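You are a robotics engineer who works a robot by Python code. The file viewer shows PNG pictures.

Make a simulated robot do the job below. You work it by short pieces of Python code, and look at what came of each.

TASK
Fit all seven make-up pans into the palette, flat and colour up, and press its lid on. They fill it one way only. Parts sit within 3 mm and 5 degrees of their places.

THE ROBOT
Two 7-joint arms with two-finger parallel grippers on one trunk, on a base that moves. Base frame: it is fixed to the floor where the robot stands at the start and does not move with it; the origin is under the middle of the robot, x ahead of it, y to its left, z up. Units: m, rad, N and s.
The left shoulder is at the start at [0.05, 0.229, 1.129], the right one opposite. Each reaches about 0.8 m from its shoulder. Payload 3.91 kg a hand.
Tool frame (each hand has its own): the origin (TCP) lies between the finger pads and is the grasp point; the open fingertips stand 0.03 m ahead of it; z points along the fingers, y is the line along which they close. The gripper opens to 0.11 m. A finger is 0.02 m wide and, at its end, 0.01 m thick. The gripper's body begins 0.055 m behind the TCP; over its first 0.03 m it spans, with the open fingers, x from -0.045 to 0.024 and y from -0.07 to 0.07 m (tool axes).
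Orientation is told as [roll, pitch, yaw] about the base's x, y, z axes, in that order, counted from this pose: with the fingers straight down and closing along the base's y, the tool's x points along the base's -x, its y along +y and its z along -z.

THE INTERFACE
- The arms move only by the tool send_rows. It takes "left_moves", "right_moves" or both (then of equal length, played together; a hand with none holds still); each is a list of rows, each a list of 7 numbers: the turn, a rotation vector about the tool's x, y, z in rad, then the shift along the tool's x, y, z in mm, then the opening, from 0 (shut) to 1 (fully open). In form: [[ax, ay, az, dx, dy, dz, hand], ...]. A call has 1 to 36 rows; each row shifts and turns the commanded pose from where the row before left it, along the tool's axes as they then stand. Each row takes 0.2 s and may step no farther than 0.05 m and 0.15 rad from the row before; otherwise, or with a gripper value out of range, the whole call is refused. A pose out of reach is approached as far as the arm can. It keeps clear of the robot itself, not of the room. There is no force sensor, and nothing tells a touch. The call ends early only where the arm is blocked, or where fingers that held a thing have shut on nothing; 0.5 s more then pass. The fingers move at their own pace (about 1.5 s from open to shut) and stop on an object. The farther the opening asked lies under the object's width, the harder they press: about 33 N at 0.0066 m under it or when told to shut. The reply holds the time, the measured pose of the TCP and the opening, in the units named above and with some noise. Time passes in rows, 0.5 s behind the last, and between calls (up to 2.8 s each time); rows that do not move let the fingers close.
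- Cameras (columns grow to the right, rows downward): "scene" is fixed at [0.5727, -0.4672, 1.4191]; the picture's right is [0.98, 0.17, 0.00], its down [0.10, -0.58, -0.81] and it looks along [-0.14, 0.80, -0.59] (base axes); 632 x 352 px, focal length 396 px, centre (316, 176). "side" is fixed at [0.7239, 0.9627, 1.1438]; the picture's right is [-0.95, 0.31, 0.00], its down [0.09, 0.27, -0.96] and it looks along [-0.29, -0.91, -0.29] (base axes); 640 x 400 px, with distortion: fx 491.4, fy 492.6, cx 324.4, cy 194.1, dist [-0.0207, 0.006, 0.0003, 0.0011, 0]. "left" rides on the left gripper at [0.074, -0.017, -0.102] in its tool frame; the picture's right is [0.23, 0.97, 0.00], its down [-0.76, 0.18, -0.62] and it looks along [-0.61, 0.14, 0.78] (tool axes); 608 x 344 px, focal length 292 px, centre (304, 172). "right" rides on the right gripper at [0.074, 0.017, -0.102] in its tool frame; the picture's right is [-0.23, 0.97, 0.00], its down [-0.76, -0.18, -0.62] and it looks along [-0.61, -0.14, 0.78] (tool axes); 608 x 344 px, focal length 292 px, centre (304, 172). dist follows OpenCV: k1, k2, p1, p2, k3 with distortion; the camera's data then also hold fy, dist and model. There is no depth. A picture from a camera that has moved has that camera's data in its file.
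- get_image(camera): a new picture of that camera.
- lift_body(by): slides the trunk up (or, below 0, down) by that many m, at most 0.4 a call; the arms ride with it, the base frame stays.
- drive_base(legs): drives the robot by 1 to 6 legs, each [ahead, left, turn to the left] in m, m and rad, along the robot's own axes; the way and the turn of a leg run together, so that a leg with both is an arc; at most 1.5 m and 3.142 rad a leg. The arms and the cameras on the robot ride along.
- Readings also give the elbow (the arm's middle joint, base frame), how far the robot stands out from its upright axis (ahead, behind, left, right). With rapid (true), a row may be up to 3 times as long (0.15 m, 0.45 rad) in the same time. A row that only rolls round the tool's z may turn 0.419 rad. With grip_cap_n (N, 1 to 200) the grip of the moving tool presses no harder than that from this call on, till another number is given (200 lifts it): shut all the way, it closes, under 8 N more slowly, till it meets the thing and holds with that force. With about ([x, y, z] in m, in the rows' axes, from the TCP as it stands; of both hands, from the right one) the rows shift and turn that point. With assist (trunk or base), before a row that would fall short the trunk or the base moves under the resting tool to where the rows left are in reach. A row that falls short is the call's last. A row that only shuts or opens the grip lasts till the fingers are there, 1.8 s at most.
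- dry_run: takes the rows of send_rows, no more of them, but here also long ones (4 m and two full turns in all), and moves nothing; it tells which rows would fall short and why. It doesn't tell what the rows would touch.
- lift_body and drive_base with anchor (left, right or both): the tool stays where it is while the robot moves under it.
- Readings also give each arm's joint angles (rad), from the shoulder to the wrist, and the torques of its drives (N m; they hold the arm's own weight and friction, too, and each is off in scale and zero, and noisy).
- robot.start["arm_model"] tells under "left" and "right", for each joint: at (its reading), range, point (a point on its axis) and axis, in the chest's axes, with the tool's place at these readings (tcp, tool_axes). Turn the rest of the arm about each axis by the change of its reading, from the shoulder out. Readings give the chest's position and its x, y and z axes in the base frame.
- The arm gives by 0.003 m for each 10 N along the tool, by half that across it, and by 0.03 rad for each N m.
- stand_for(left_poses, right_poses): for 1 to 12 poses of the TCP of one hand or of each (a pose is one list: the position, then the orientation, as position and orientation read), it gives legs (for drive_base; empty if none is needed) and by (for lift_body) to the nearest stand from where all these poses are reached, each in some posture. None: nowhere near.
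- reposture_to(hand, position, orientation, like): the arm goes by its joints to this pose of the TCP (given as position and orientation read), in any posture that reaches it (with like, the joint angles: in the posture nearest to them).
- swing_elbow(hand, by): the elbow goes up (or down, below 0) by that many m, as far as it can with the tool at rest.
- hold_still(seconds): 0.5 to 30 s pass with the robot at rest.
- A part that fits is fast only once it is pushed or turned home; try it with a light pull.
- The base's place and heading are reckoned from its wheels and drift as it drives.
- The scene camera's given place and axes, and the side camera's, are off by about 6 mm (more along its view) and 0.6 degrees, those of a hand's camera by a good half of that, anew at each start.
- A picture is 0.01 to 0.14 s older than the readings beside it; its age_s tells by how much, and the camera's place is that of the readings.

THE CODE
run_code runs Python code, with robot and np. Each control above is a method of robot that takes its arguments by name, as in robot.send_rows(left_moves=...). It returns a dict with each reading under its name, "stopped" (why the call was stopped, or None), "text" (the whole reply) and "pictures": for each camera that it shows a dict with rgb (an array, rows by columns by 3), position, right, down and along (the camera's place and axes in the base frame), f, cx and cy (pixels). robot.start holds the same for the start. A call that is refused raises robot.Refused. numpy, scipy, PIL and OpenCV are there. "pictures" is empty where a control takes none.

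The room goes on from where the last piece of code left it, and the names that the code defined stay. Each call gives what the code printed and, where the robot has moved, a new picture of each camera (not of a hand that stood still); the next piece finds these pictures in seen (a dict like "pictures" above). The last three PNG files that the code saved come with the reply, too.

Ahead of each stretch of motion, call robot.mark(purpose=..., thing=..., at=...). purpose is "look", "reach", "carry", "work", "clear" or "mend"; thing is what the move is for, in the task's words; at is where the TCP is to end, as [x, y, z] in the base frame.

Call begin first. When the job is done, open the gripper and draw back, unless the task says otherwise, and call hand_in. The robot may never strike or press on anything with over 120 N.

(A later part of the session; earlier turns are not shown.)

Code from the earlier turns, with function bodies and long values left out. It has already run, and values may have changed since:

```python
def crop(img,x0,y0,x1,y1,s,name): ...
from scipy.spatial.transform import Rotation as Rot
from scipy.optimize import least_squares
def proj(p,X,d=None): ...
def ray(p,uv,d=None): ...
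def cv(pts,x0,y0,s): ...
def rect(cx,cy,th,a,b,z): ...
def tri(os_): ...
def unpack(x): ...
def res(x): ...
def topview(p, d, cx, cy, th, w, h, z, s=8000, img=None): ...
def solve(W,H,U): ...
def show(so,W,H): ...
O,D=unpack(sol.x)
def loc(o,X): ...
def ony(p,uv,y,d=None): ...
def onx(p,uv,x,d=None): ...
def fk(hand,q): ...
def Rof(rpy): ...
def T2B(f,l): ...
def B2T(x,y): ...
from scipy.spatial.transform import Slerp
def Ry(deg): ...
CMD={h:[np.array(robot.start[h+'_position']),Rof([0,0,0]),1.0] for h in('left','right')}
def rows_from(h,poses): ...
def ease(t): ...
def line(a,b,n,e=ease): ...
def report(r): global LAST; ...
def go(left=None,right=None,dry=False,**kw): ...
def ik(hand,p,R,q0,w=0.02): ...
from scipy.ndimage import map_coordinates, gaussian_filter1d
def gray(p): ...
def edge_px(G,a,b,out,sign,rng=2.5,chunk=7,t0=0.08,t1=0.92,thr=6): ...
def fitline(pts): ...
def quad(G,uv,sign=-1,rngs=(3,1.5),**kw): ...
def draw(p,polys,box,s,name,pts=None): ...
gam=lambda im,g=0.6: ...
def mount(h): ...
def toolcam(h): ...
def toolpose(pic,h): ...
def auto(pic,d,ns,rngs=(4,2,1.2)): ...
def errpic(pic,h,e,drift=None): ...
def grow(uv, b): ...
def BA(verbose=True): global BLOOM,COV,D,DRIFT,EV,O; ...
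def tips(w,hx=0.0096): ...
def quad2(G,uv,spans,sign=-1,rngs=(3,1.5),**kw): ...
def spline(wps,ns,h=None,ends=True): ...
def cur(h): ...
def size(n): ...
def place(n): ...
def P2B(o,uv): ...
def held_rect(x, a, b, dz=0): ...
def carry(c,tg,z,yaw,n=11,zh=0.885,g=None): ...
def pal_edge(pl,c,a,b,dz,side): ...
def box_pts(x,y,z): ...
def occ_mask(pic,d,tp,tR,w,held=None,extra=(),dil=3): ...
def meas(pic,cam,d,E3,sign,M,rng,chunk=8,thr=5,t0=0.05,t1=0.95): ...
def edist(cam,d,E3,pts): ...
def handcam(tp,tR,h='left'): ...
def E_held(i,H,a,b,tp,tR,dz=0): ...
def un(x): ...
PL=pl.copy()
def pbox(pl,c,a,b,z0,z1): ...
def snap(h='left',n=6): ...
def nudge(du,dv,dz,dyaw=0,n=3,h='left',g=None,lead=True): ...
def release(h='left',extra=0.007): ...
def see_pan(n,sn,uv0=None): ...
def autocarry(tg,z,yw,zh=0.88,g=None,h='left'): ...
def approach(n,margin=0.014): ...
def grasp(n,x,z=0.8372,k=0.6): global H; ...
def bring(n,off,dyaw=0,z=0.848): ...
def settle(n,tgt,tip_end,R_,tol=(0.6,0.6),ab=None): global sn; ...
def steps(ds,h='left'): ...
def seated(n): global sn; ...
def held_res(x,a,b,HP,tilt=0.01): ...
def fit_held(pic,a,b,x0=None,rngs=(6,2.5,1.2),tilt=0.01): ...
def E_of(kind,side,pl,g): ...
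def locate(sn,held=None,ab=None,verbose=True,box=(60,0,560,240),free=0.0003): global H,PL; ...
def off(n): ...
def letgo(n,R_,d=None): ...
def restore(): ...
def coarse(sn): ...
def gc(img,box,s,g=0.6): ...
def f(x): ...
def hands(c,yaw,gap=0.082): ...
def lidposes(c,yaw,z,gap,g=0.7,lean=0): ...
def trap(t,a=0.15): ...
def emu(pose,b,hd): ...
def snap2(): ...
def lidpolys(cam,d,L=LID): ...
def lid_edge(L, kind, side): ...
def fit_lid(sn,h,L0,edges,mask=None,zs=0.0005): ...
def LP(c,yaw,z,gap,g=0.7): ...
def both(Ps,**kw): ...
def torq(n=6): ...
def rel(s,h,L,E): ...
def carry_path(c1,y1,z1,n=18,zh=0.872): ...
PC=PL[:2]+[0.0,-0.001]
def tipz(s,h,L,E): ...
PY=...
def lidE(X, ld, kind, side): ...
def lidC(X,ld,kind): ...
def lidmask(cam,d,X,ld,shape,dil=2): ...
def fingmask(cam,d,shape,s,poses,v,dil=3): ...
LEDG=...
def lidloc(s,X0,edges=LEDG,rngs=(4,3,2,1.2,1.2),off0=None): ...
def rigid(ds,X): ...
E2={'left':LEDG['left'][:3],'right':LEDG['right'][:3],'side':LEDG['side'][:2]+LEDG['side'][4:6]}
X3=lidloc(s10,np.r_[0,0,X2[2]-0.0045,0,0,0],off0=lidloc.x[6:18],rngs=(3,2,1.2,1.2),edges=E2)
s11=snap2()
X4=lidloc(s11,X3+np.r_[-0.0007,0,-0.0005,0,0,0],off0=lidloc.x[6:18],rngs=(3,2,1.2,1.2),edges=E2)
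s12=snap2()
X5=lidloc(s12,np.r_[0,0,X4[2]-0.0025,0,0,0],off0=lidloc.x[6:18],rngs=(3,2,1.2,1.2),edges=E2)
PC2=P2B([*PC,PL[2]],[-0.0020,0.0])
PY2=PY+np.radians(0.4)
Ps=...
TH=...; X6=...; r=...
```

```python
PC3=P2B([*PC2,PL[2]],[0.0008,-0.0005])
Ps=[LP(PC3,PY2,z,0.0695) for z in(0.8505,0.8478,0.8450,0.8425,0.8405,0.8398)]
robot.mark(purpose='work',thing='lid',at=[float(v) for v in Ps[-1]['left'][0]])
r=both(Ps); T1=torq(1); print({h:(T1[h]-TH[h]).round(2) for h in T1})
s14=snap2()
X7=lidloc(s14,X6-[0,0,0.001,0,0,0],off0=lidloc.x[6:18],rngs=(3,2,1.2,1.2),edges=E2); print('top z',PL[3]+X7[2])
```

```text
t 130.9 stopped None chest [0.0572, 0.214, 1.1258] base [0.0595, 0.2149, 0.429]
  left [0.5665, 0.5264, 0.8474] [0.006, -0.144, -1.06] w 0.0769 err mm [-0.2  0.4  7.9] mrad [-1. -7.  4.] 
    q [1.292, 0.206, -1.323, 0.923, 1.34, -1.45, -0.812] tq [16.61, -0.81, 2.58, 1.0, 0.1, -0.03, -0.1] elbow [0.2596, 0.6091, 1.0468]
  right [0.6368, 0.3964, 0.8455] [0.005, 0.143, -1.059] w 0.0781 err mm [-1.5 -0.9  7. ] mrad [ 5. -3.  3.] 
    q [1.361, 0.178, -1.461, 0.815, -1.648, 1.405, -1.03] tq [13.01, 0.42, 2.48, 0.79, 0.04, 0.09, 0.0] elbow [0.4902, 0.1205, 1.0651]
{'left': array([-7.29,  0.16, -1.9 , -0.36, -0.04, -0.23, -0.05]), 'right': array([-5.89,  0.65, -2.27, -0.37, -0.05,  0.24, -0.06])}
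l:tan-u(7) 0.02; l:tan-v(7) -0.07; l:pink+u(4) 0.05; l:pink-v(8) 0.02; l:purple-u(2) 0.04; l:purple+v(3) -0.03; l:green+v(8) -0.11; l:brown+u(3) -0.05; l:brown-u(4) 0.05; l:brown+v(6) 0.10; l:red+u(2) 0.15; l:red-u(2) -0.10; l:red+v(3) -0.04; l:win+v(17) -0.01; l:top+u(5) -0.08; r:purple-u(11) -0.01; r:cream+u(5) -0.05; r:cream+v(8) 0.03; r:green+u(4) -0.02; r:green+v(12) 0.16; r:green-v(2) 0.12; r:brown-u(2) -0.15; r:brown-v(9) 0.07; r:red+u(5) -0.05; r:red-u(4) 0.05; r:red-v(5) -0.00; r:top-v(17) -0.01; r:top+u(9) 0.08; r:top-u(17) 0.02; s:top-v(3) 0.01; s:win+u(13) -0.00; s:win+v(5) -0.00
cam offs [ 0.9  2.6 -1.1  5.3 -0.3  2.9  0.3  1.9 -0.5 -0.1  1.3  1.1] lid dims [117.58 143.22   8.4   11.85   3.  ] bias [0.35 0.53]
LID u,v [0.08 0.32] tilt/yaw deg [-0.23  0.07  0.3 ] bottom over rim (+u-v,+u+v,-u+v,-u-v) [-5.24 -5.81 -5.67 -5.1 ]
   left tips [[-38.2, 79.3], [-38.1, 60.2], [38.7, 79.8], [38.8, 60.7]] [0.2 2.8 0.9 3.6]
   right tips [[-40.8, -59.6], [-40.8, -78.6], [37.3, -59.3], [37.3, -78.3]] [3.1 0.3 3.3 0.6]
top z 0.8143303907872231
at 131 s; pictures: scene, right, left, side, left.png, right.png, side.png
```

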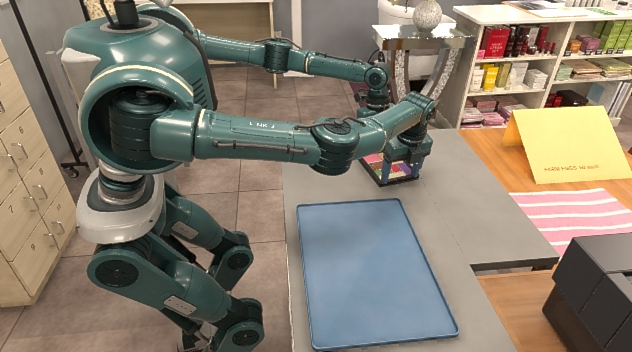

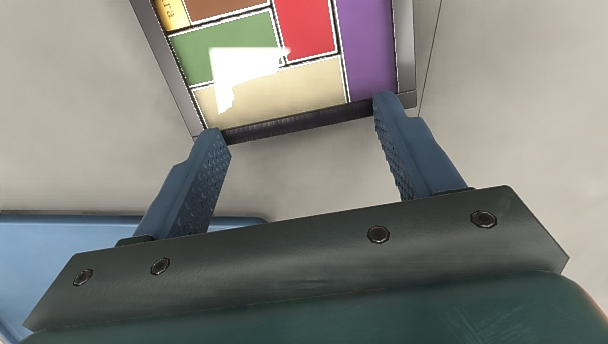

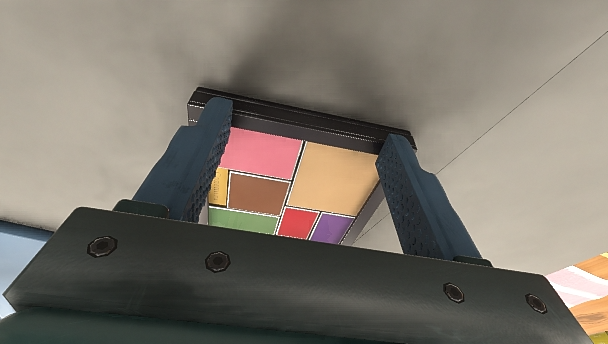

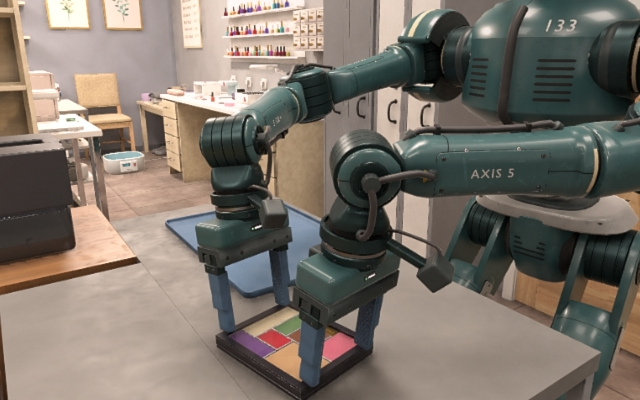

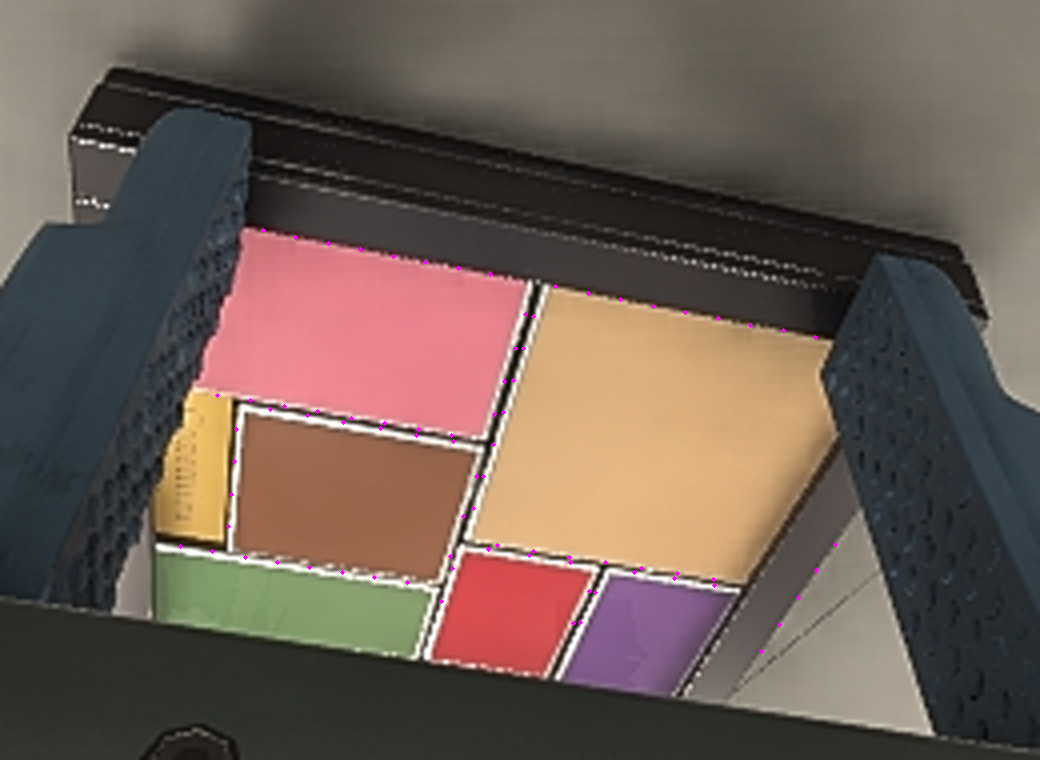

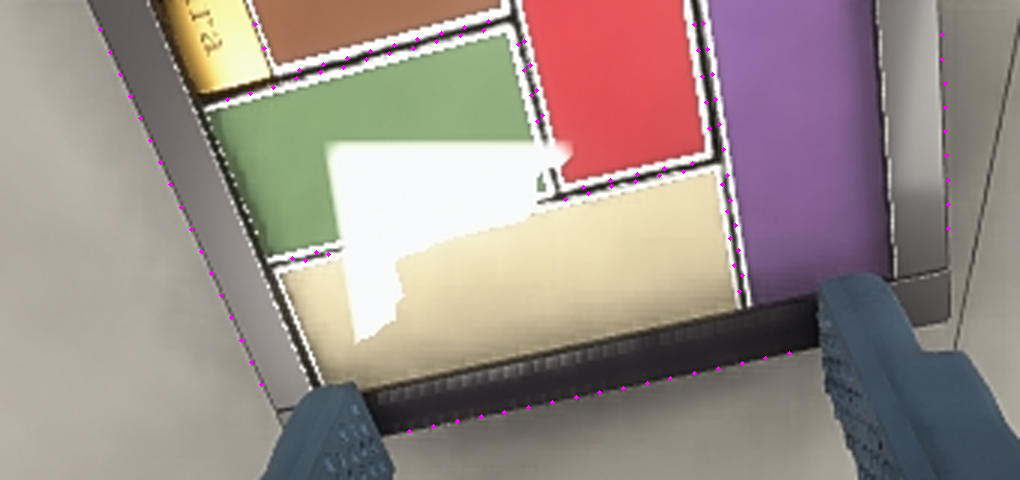

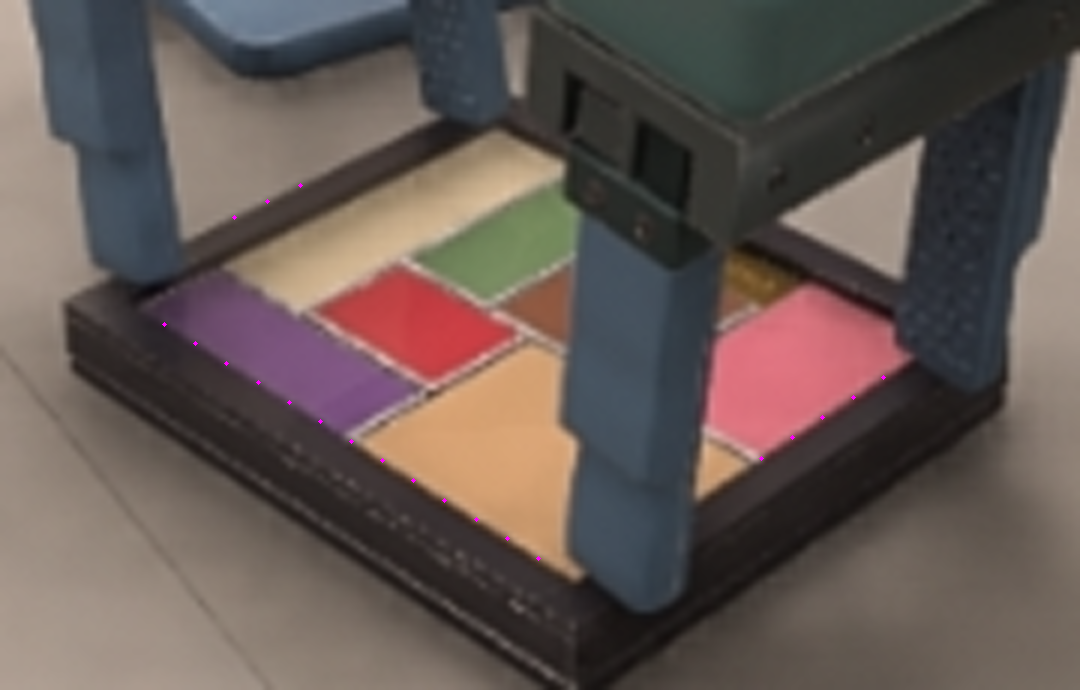

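```python
Ps=[LP(PC3,PY2,z,0.0695) for z in(0.8378,0.8360)]
r=both(Ps); T1=torq(1); print({h:(T1[h]-TH[h]).round(2) for h in T1})
s15=snap2()
X8=lidloc(s15,X7,off0=lidloc.x[6:18],rngs=(3,2,1.2,1.2),edges=E2); print('top z',PL[3]+X8[2])
```

```text
t 131.6 stopped None chest [0.0568, 0.2132, 1.126] base [0.0595, 0.2149, 0.429]
  left [0.5666, 0.5265, 0.8472] [0.004, -0.146, -1.063] w 0.0769 err mm [-0.1  0.5 11.5] mrad [-4. -7.  1.] 
    q [1.29, 0.201, -1.321, 0.909, 1.344, -1.45, -0.822] tq [11.78, -1.64, 1.67, 0.25, -0.28, 1.01, -0.2] elbow [0.2609, 0.6057, 1.0464]
  right [0.6367, 0.3962, 0.8454] [0.005, 0.145, -1.06] w 0.0781 err mm [-1.6 -1.1 10.7] mrad [ 7. -2.  2.] 
    q [1.36, 0.175, -1.461, 0.808, -1.648, 1.403, -1.035] tq [8.86, -0.76, 1.02, 0.44, -0.06, 0.34, -0.1] elbow [0.4902, 0.1205, 1.0651]
{'left': array([-12.12,  -0.67,  -2.81,  -1.11,  -0.42,   0.81,  -0.15]), 'right': array([-10.04,  -0.53,  -3.73,  -0.72,  -0.15,   0.49,  -0.16])}
l:tan-u(7) 0.02; l:tan-v(8) -0.07; l:pink+u(4) 0.05; l:pink-v(8) 0.01; l:purple-u(2) 0.09; l:purple+v(3) -0.04; l:green+v(8) -0.14; l:brown+u(3) -0.05; l:brown-u(4) 0.04; l:brown+v(6) 0.10; l:red+u(2) 0.17; l:red-u(2) -0.12; l:red+v(3) -0.01; l:win+v(18) -0.01; l:top+u(5) -0.08; r:purple-u(11) -0.03; r:cream+u(5) -0.05; r:cream+v(8) 0.04; r:green+u(4) -0.02; r:green+v(12) 0.20; r:green-v(2) 0.15; r:brown-u(2) -0.15; r:brown-v(9) 0.07; r:red+u(5) -0.07; r:red-u(4) 0.04; r:red-v(5) 0.00; r:top-v(17) -0.01; r:top+u(9) 0.06; r:top-u(17) 0.02; s:top-v(3) 0.01; s:win+u(13) 0.00; s:win+v(5) -0.00
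cam offs [ 0.5  2.9 -0.9  4.5 -0.   4.2  0.4  2.  -0.5  0.1  1.   1.9] lid dims [117.6  143.22   8.38  11.85   3.  ] bias [0.35 0.49]
LID u,v [0.06 0.31] tilt/yaw deg [-0.22  0.04  0.31] bottom over rim (+u-v,+u+v,-u+v,-u-v) [-5.24 -5.8  -5.71 -5.15]
   left tips [[-38.1, 79.3], [-38.0, 60.2], [38.8, 79.7], [38.8, 60.6]] [0.1 2.8 0.6 3.3]
   right tips [[-40.9, -59.6], [-40.8, -78.6], [37.2, -59.3], [37.3, -78.3]] [3.  0.2 3.3 0.5]
top z 0.8143095661140791
at 132 s; pictures: scene, side, left.png, right.png, side.png
```

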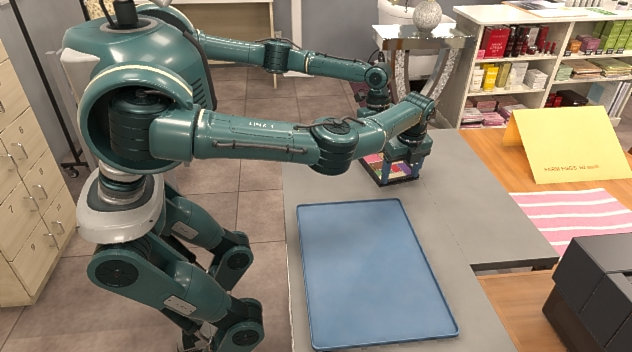

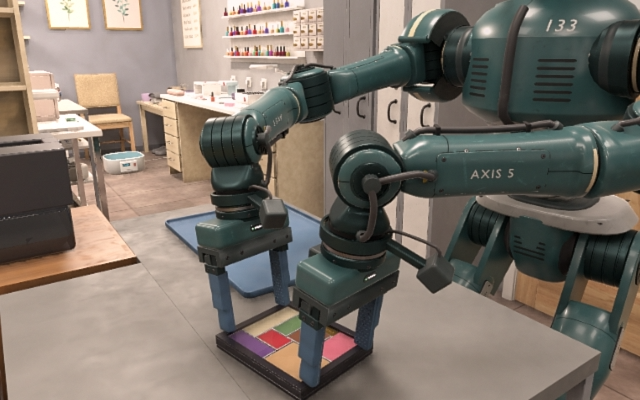

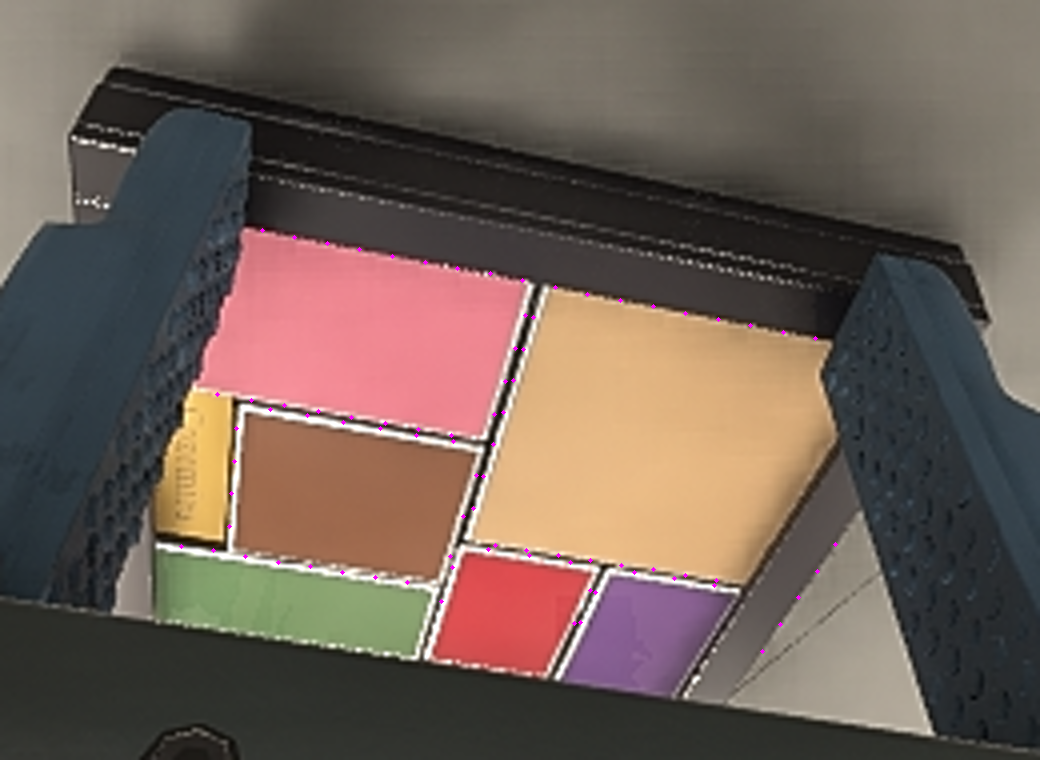

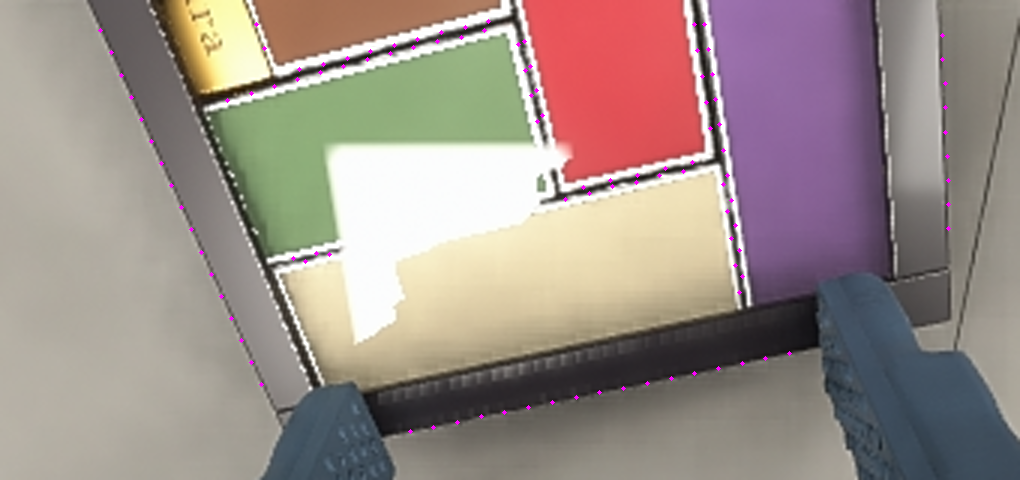

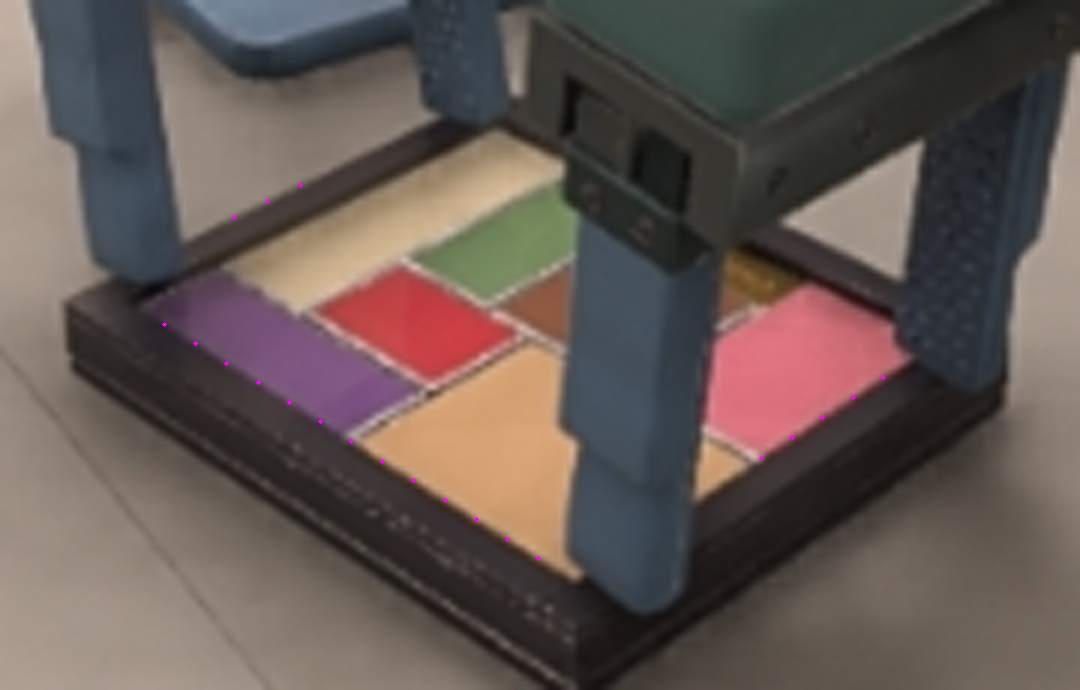

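```python
Ps=[LP(PC3,PY2,z,g) for z,g in[(0.8420,0.0695),(0.8505,0.0698),(0.8545,0.0755),(0.8530,0.0840),(0.8470,0.0870),(0.8410,0.0862),(0.8380,0.0845)]]
robot.mark(purpose='reach',thing='lid',at=[float(v) for v in Ps[-1]['left'][0]])
r=both(Ps); TH2=torq(1)
s16=snap2()
X9=lidloc(s16,X8,off0=lidloc.x[6:18],rngs=(3,2,1.2,1.2),edges=E2); print('top z',PL[3]+X9[2])
```

```text
t 133.4 stopped None chest [0.0588, 0.2146, 1.1261] base [0.0595, 0.2149, 0.429]
  left [0.5606, 0.5394, 0.8377] [0.007, -0.144, -1.062] w 0.0766 err mm [ 1.2  0.3 -0. ] mrad [-0. -8.  2.] 
    q [1.283, 0.246, -1.342, 0.953, 1.356, -1.433, -0.82] tq [24.4, -0.65, 4.61, 1.55, 0.15, 0.15, -0.09] elbow [0.2527, 0.6157, 1.0425]
  right [0.646, 0.3852, 0.8395] [0.002, 0.142, -1.059] w 0.0781 err mm [0.4 1.  2.8] mrad [ 3. -1.  4.] 
    q [1.353, 0.208, -1.464, 0.826, -1.649, 1.396, -1.051] tq [18.92, -0.35, 4.3, 1.15, 0.12, -0.2, 0.08] elbow [0.492, 0.1133, 1.0629]
l:tan-u(6) 0.03; l:tan-v(7) -0.12; l:pink+u(4) 0.04; l:pink-v(7) 0.11; l:purple+v(2) -0.04; l:brown+u(2) -0.03; l:brown-u(2) -0.01; l:brown+v(6) 0.04; l:red+v(3) -0.01; l:win+v(19) 0.01; l:top+u(4) 0.00; r:purple-u(8) -0.01; r:cream+u(6) -0.04; r:cream+v(8) 0.04; r:green+u(3) 0.02; r:green-v(5) 0.02; r:red-u(3) -0.01; r:red-v(6) 0.02; r:top-v(15) 0.00; r:top+u(5) 0.01; r:top-u(14) 0.01; s:top-v(7) 0.02; s:win+u(13) 0.02
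cam offs [ 0.2  2.9  0.  -0.  -2.3  1.1 -0.2  1.7  0.3  0.5 -0.3  1.2] lid dims [117.35 143.38   8.24  11.85   3.  ] bias [0.4  0.39]
LID u,v [0.11 0.34] tilt/yaw deg [-0.34 -0.11  0.38] bottom over rim (+u-v,+u+v,-u+v,-u-v) [-5.01 -5.87 -6.09 -5.23]
   left tips [[-37.6, 94.0], [-37.6, 75.0], [39.0, 94.2], [39.0, 75.2]] [-8.2 -5.4 -7.7 -4.9]
   right tips [[-39.6, -74.2], [-39.5, -93.2], [38.5, -73.9], [38.6, -92.9]] [-3.9 -6.6 -3.6 -6.3]
top z 0.8142323344761889
at 133 s; pictures: scene, right, left, side, left.png, right.png, side.png
```

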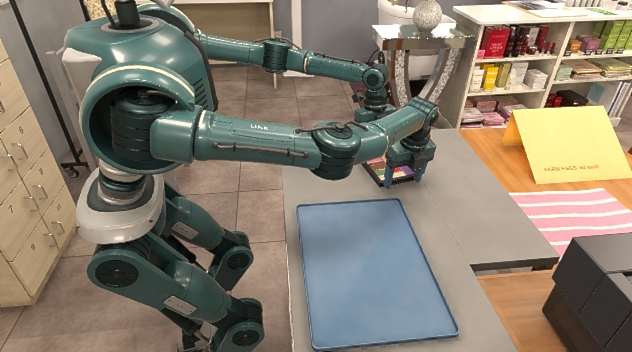

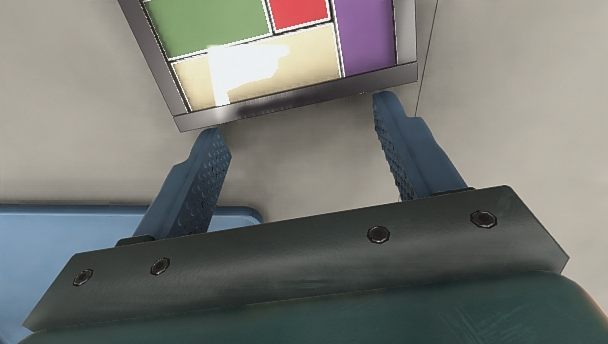

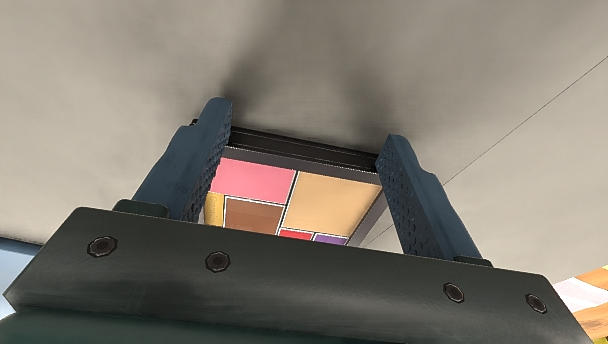

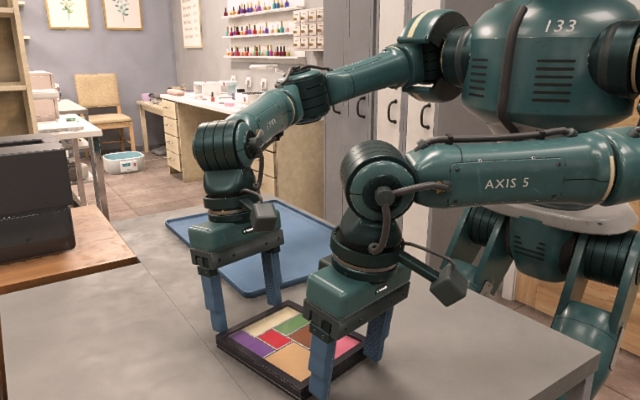

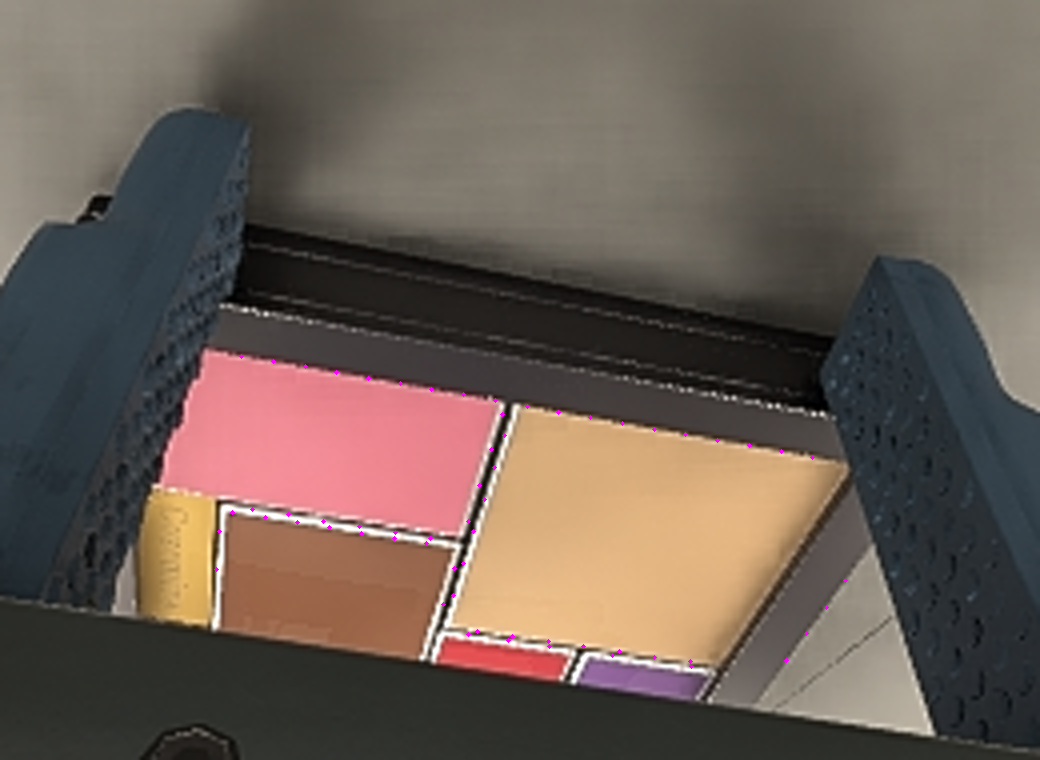

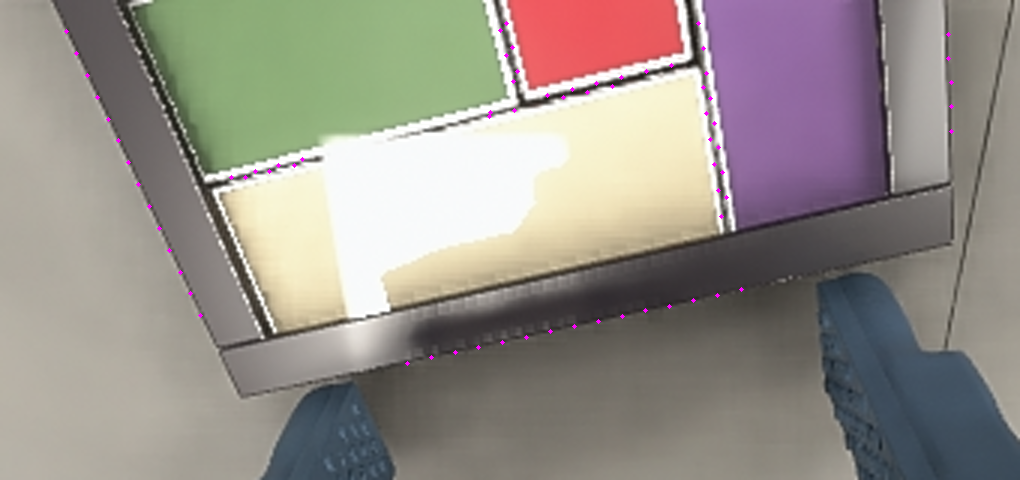

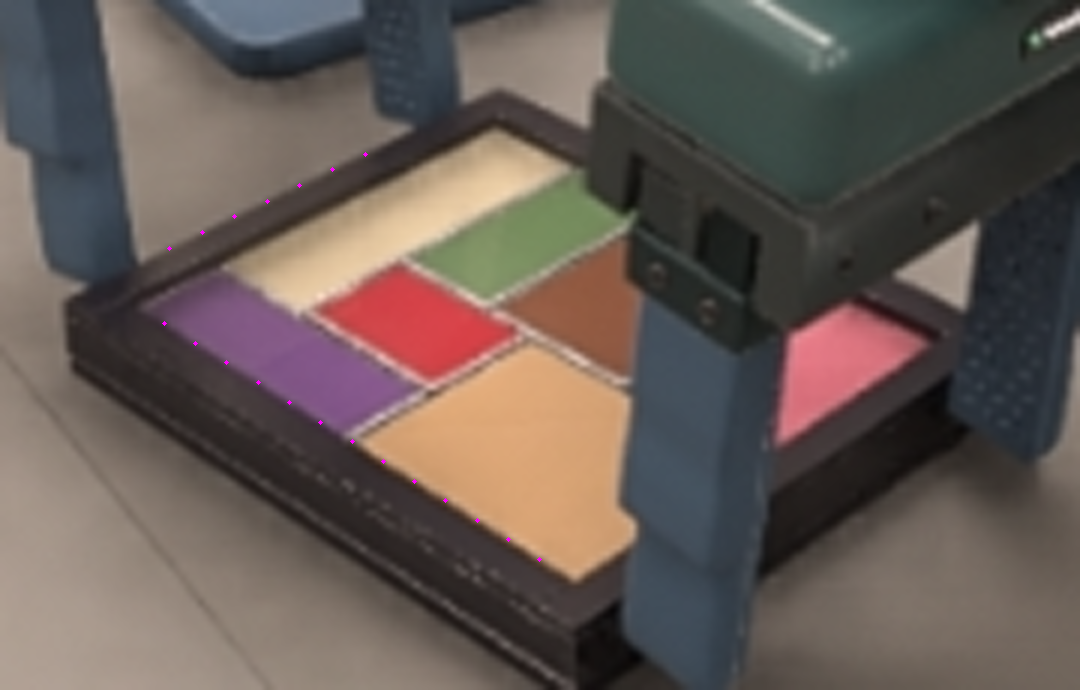

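```python
Ps=[LP(PC3,PY2,z,g) for z,g in[(0.8378,0.0815),(0.8378,0.0780),(0.8382,0.0757),(0.8400,0.0755),(0.8422,0.0755),(0.8437,0.0755)]]
robot.mark(purpose='work',thing='lid',at=[float(v) for v in Ps[-1]['left'][0]])
r=both(Ps); T1=torq(1); print({h:(T1[h]-TH2[h]).round(2) for h in T1})
s17=snap2()
def shift(a,b,box):
    x0,y0,x1,y1=box; A=a['f32'][y0:y1,x0:x1]; yy,xx=np.mgrid[y0:y1,x0:x1]
    f=lambda p: np.concatenate([(map_coordinates(b['f32'][...,c],[yy+p[1],xx+p[0]],order=1)*p[2]-A[...,c]).ravel() for c in range(3)])
    return min((least_squares(f,[0.1,y,1]) for y in(0.1,-1.5,-3.1)),key=lambda o:o.cost).x
print('pans shift px',shift(s16['side'],s17['side'],(252,322,296,352)).round(2),'lid shift px',shift(s16['side'],s17['side'],(235,311,262,324)).round(2))
A=np.hstack([s16['side']['rgb'][285:400,205:385],s17['side']['rgb'][285:400,205:385]]); crop(A,0,0,360,115,4,'side.png')
A=np.hstack([s16['left']['S']['rgb'][100:250,180:400],s17['left']['S']['rgb'][100:250,180:400]]); crop(A,0,0,440,150,3,'left.png')
```

```text
t 135.0 stopped None chest [0.0589, 0.2147, 1.1261] base [0.0595, 0.2149, 0.429]
  left [0.5632, 0.537, 0.8444] [0.005, -0.123, -1.058] w 0.0766 err mm [-0.6  5.7  1. ] mrad [17.  4.  6.] 
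    q [1.297, 0.23, -1.344, 0.939, 1.346, -1.452, -0.815] tq [26.04, -5.75, 6.5, 3.72, 1.84, 2.14, 0.01] elbow [0.2532, 0.6114, 1.047]
  right [0.6433, 0.3856, 0.8426] [0.005, 0.122, -1.061] w 0.0781 err mm [ 2.  -6.4  0.2] mrad [-13. -13.   1.] 
    q [1.361, 0.199, -1.47, 0.827, -1.658, 1.407, -1.033] tq [20.26, -4.77, 7.23, 4.29, 1.65, -1.72, 0.14] elbow [0.4914, 0.1162, 1.065]
{'left': array([ 1.64, -5.1 ,  1.89,  2.17,  1.69,  1.99,  0.1 ]), 'right': array([ 1.34, -4.42,  2.93,  3.14,  1.53, -1.52,  0.06])}
pans shift px [-0.66 -0.94  1.02] lid shift px [-0.29 -1.09  0.98]
at 135 s; pictures: scene, left, side, side.png, left.png
```

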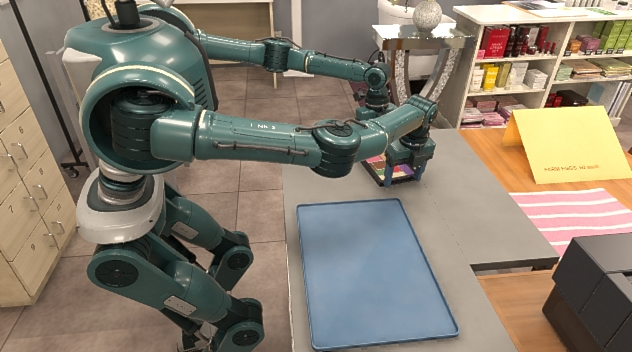

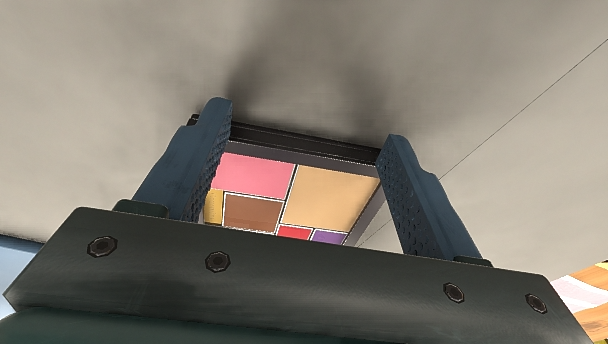

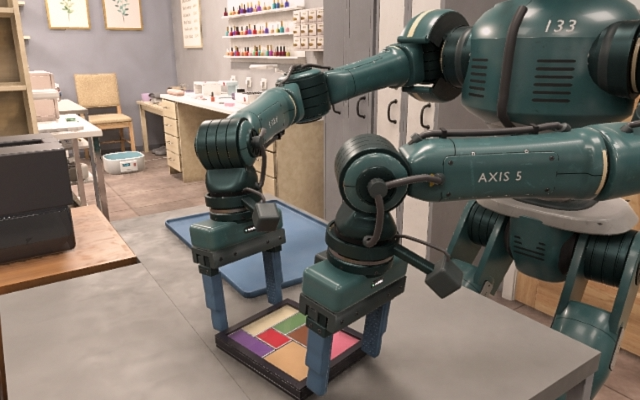

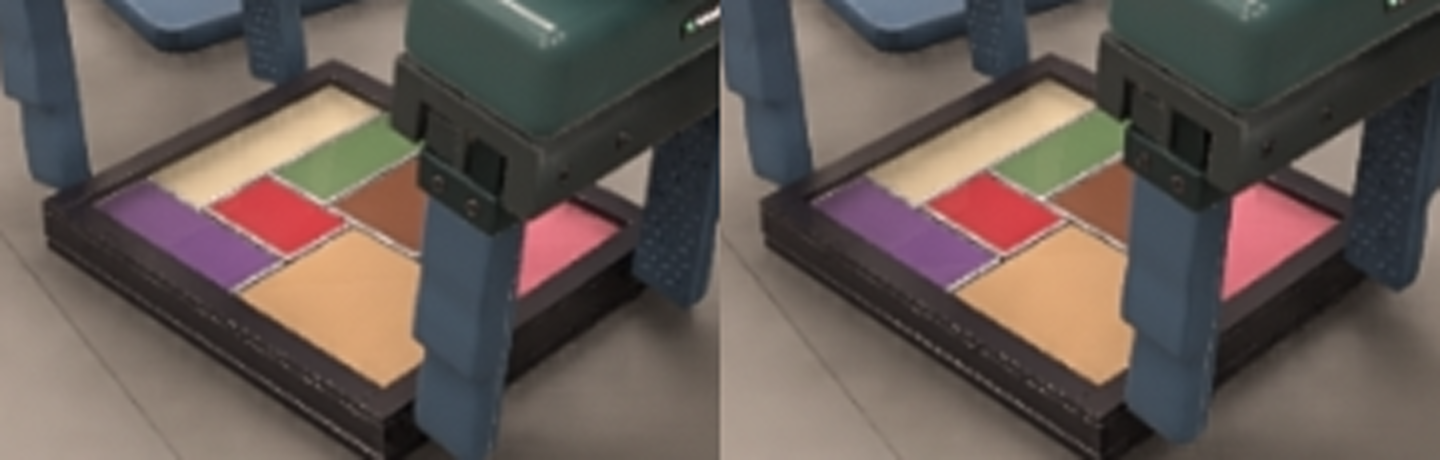

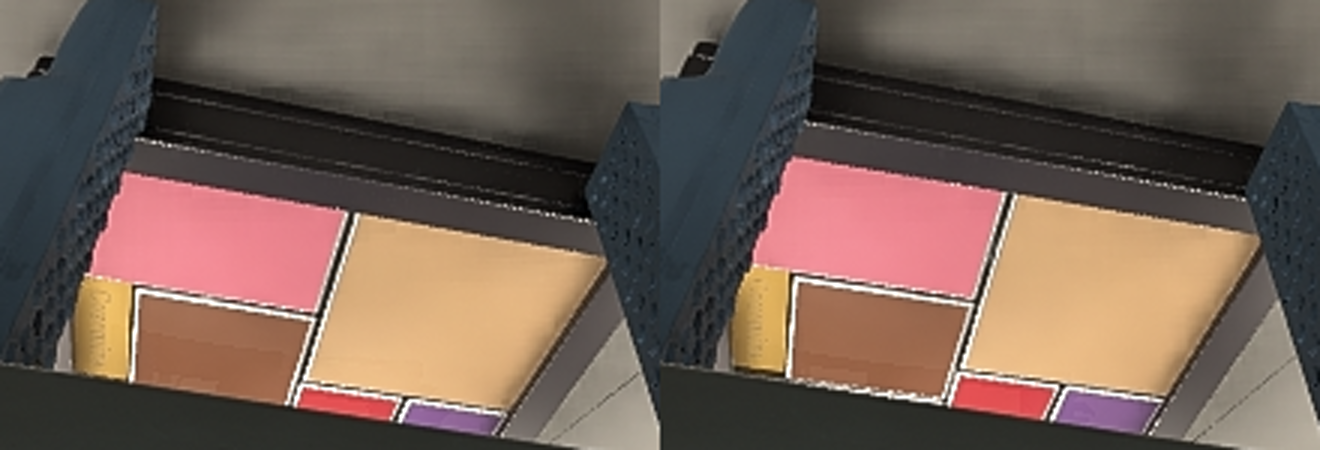

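```python
c=np.r_[P2B(PL,[0.02,-0.02]),0.81]; Rp=Rot.from_rotvec([0,0,PL[2]]).as_matrix()
J={v:np.array([(proj(s17[v],c+Rp[:,i]*0.001,D[v])-proj(s17[v],c,D[v]))[0] for i in range(3)]).T for v in('side','scene')}; print(J)
sc=shift(s16['scene'],s17['scene'],(366,160,384,187)); sd=shift(s16['side'],s17['side'],(252,322,296,352)); print(sc,sd)
print('palette moved u,v,z mm',np.linalg.lstsq(np.vstack([J['side'],J['scene']]),np.r_[sd[:2],sc[:2]],rcond=None)[0])
E3=dict(E2,side=[])
for s in(s16,s17):
    Xa=lidloc(s,X9,off0=np.r_[0.0002,0.0029,0,0,-0.002,0.001,-0.0002,0.0017,0.0003,0,0,0.001]+(0 if s is s16 else np.r_[-0.0005,0.0005,-0.001,0,0,0,-0.0005,0.0005,-0.001,0,0,0]),rngs=(4,3,2,1.2,1.2),edges=E3); print('top over rim',Xa[2]*1000)
A=np.hstack([s16['scene']['rgb'][140:200,350:435],s17['scene']['rgb'][140:200,350:435]]); crop(A,0,0,170,60,8,'sc.png')
```

```text
{'side': array([[-0.6481,  0.5594, -0.0316],
       [ 0.3548,  0.3306, -0.7446]]), 'scene': array([[ 0.3235, -0.1745,  0.0454],
       [-0.0646, -0.1943, -0.2997]])}
[ 0.2404 -0.3412  1.0229] [-0.6633 -0.9366  1.0212]
palette moved u,v,z mm [ 0.5008 -0.4824  1.2876]
l:tan-u(6) 0.03; l:tan-v(7) -0.12; l:pink+u(4) 0.04; l:pink-v(7) 0.11; l:purple+v(2) -0.04; l:brown+u(2) -0.03; l:brown-u(2) -0.01; l:brown+v(6) 0.04; l:red+v(3) -0.01; l:win+v(19) 0.01; l:top+u(4) 0.00; r:purple-u(8) -0.01; r:cream+u(6) -0.04; r:cream+v(8) 0.04; r:green+u(3) 0.02; r:green-v(5) 0.01; r:red-u(3) -0.01; r:red-v(6) 0.02; r:top-v(15) 0.01; r:top+u(5) 0.01; r:top-u(14) 0.00
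cam offs [ 0.2  2.9  0.   0.  -2.4  1.  -0.2  1.7  0.3  0.4 -0.2  1.2] lid dims [117.28 143.38   8.3   11.85   3.  ] bias [0.4  0.39]
LID u,v [0.07 0.38] tilt/yaw deg [-0.41 -0.17  0.41] bottom over rim (+u-v,+u+v,-u+v,-u-v) [-4.8  -5.83 -6.16 -5.13]
   left tips [[-37.6, 94.0], [-37.6, 75.0], [39.0, 94.2], [39.0, 75.2]] [-8.3 -5.5 -7.8 -5. ]
   right tips [[-39.6, -74.2], [-39.5, -93.2], [38.5, -73.9], [38.6, -92.9]] [-3.9 -6.6 -3.6 -6.3]
top over rim 6.373033211044952
l:tan-u(6) 0.03; l:tan-v(7) -0.11; l:pink+u(3) 0.05; l:pink-v(8) 0.03; l:purple+v(3) -0.00; l:brown+u(3) 0.04; l:brown-u(3) 0.05; l:brown+v(6) -0.03; l:red+v(3) -0.04; l:win+v(18) 0.00; l:top+u(5) -0.02; r:purple-u(8) -0.01; r:cream+u(6) -0.05; r:cream+v(7) 0.03; r:green+u(4) 0.02; r:green-v(2) 0.02; r:red+u(2) 0.03; r:red-u(4) 0.02; r:red-v(6) 0.02; r:top-v(18) 0.00; r:top+u(6) 0.00; r:top-u(15) 0.01
cam offs [ -0.9   3.9  -3.3   1.8 -14.5   0.3  -0.2   3.1  -1.4   0.1  -0.7  -0.4] lid dims [117.34 143.35   8.31  11.85   3.  ] bias [0.35 0.45]
LID u,v [-0.06  0.4 ] tilt/yaw deg [-0.65  0.37  0.31] bottom over rim (+u-v,+u+v,-u+v,-u-v) [-4.83 -6.46 -5.71 -4.08]
   left tips [[-36.7, 92.6], [-36.7, 73.6], [39.9, 92.9], [39.9, 73.9]] [-5.3 -2.8 -3.9 -1.4]
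   right tips [[-39.9, -71.6], [-39.9, -90.6], [38.2, -71.6], [38.2, -90.6]] [-2.9 -5.2 -2.5 -4.9]
top over rim 6.582420914118765
at 135 s; pictures: right.png, side.png, sc.png
```

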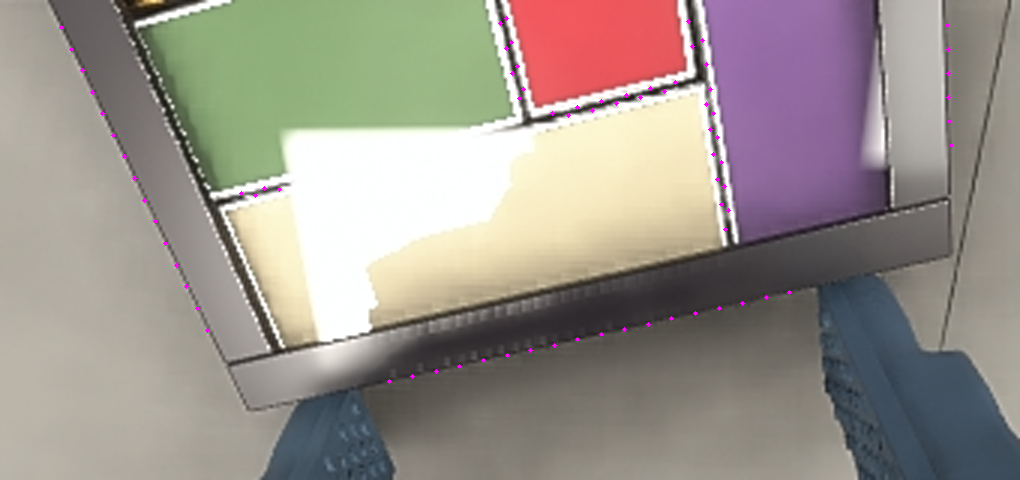

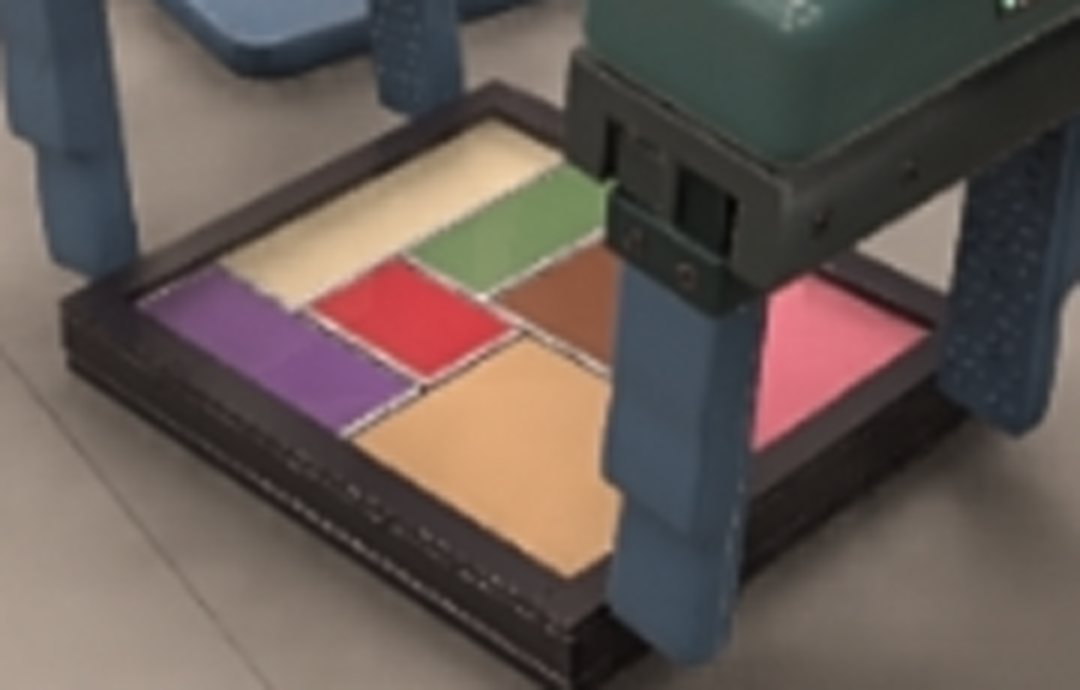

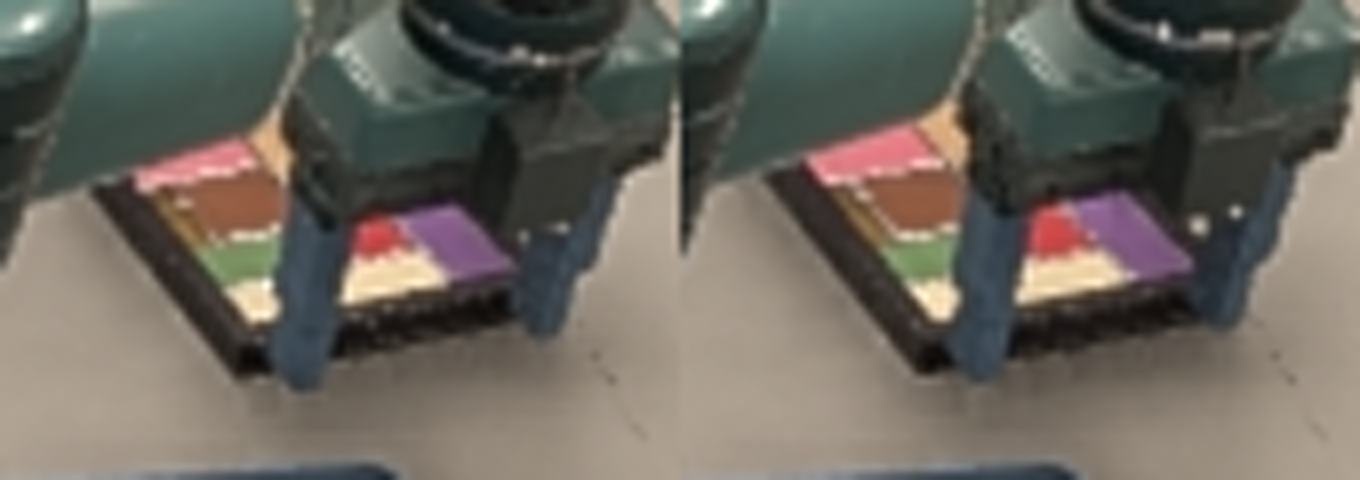

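```python
Ps=[LP(PC3,PY2,z,g) for z,g in[(0.8420,0.0755),(0.8395,0.0755),(0.8378,0.0760)]]
Qs=[LP(PC3,PY2,z,g,o) for z,g,o in[(0.8378,0.0805,0.7),(0.8390,0.0870,0.7),(0.8460,0.0950,0.7),(0.862,0.104,0.8),(0.886,0.113,0.9),(0.912,0.121,1.0),(0.934,0.127,1.0),(0.947,0.130,1.0),(0.950,0.131,1.0)]]
r=both(Ps+Qs,dry=True)
if 'every row is in reach' in r['text']:
    robot.mark(purpose='clear',thing='lid',at=[float(v) for v in Qs[-1]['left'][0]])
    r=both(Ps+Qs)
    s18=snap2()
    print('pans',shift(s16['side'],s18['side'],(252,322,296,352)).round(2),'lid',shift(s16['side'],s18['side'],(212,334,226,350)).round(2))
    crop(s18['side']['rgb'],205,285,385,400,6,'side.png'); crop(s18['left']['S']['rgb'],180,90,440,260,4,'left.png'); crop(s18['scene']['rgb'],345,135,435,200,10,'sc.png')
```

```text
every row is in reach
t 137.8 stopped None chest [0.0587, 0.2146, 1.1257] base [0.0595, 0.2149, 0.429]
  left [0.5378, 0.5804, 0.9506] [0.006, -0.139, -1.063] w 0.1093 err mm [1.  0.6 0.9] mrad [ 3. -5.  1.] 
    q [1.442, 0.391, -1.274, 1.103, 1.449, -1.634, -0.806] tq [24.56, -0.28, 5.3, 0.78, 0.2, 0.09, -0.1] elbow [0.2322, 0.6568, 1.0923]
  right [0.6666, 0.3427, 0.9495] [0.006, 0.139, -1.058] w 0.1094 err mm [-1.6 -0.8  0.8] mrad [ 2. -5.  4.] 
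    q [1.52, 0.344, -1.407, 0.946, -1.578, 1.588, -1.051] tq [19.39, 0.26, 5.18, 0.38, 0.09, -0.03, 0.0] elbow [0.5045, 0.0774, 1.1135]
pans [-0.26 -0.31  0.92] lid [-0.4   0.22  0.78]
at 138 s; pictures: scene, right, left, side, side.png, left.png, sc.png
```

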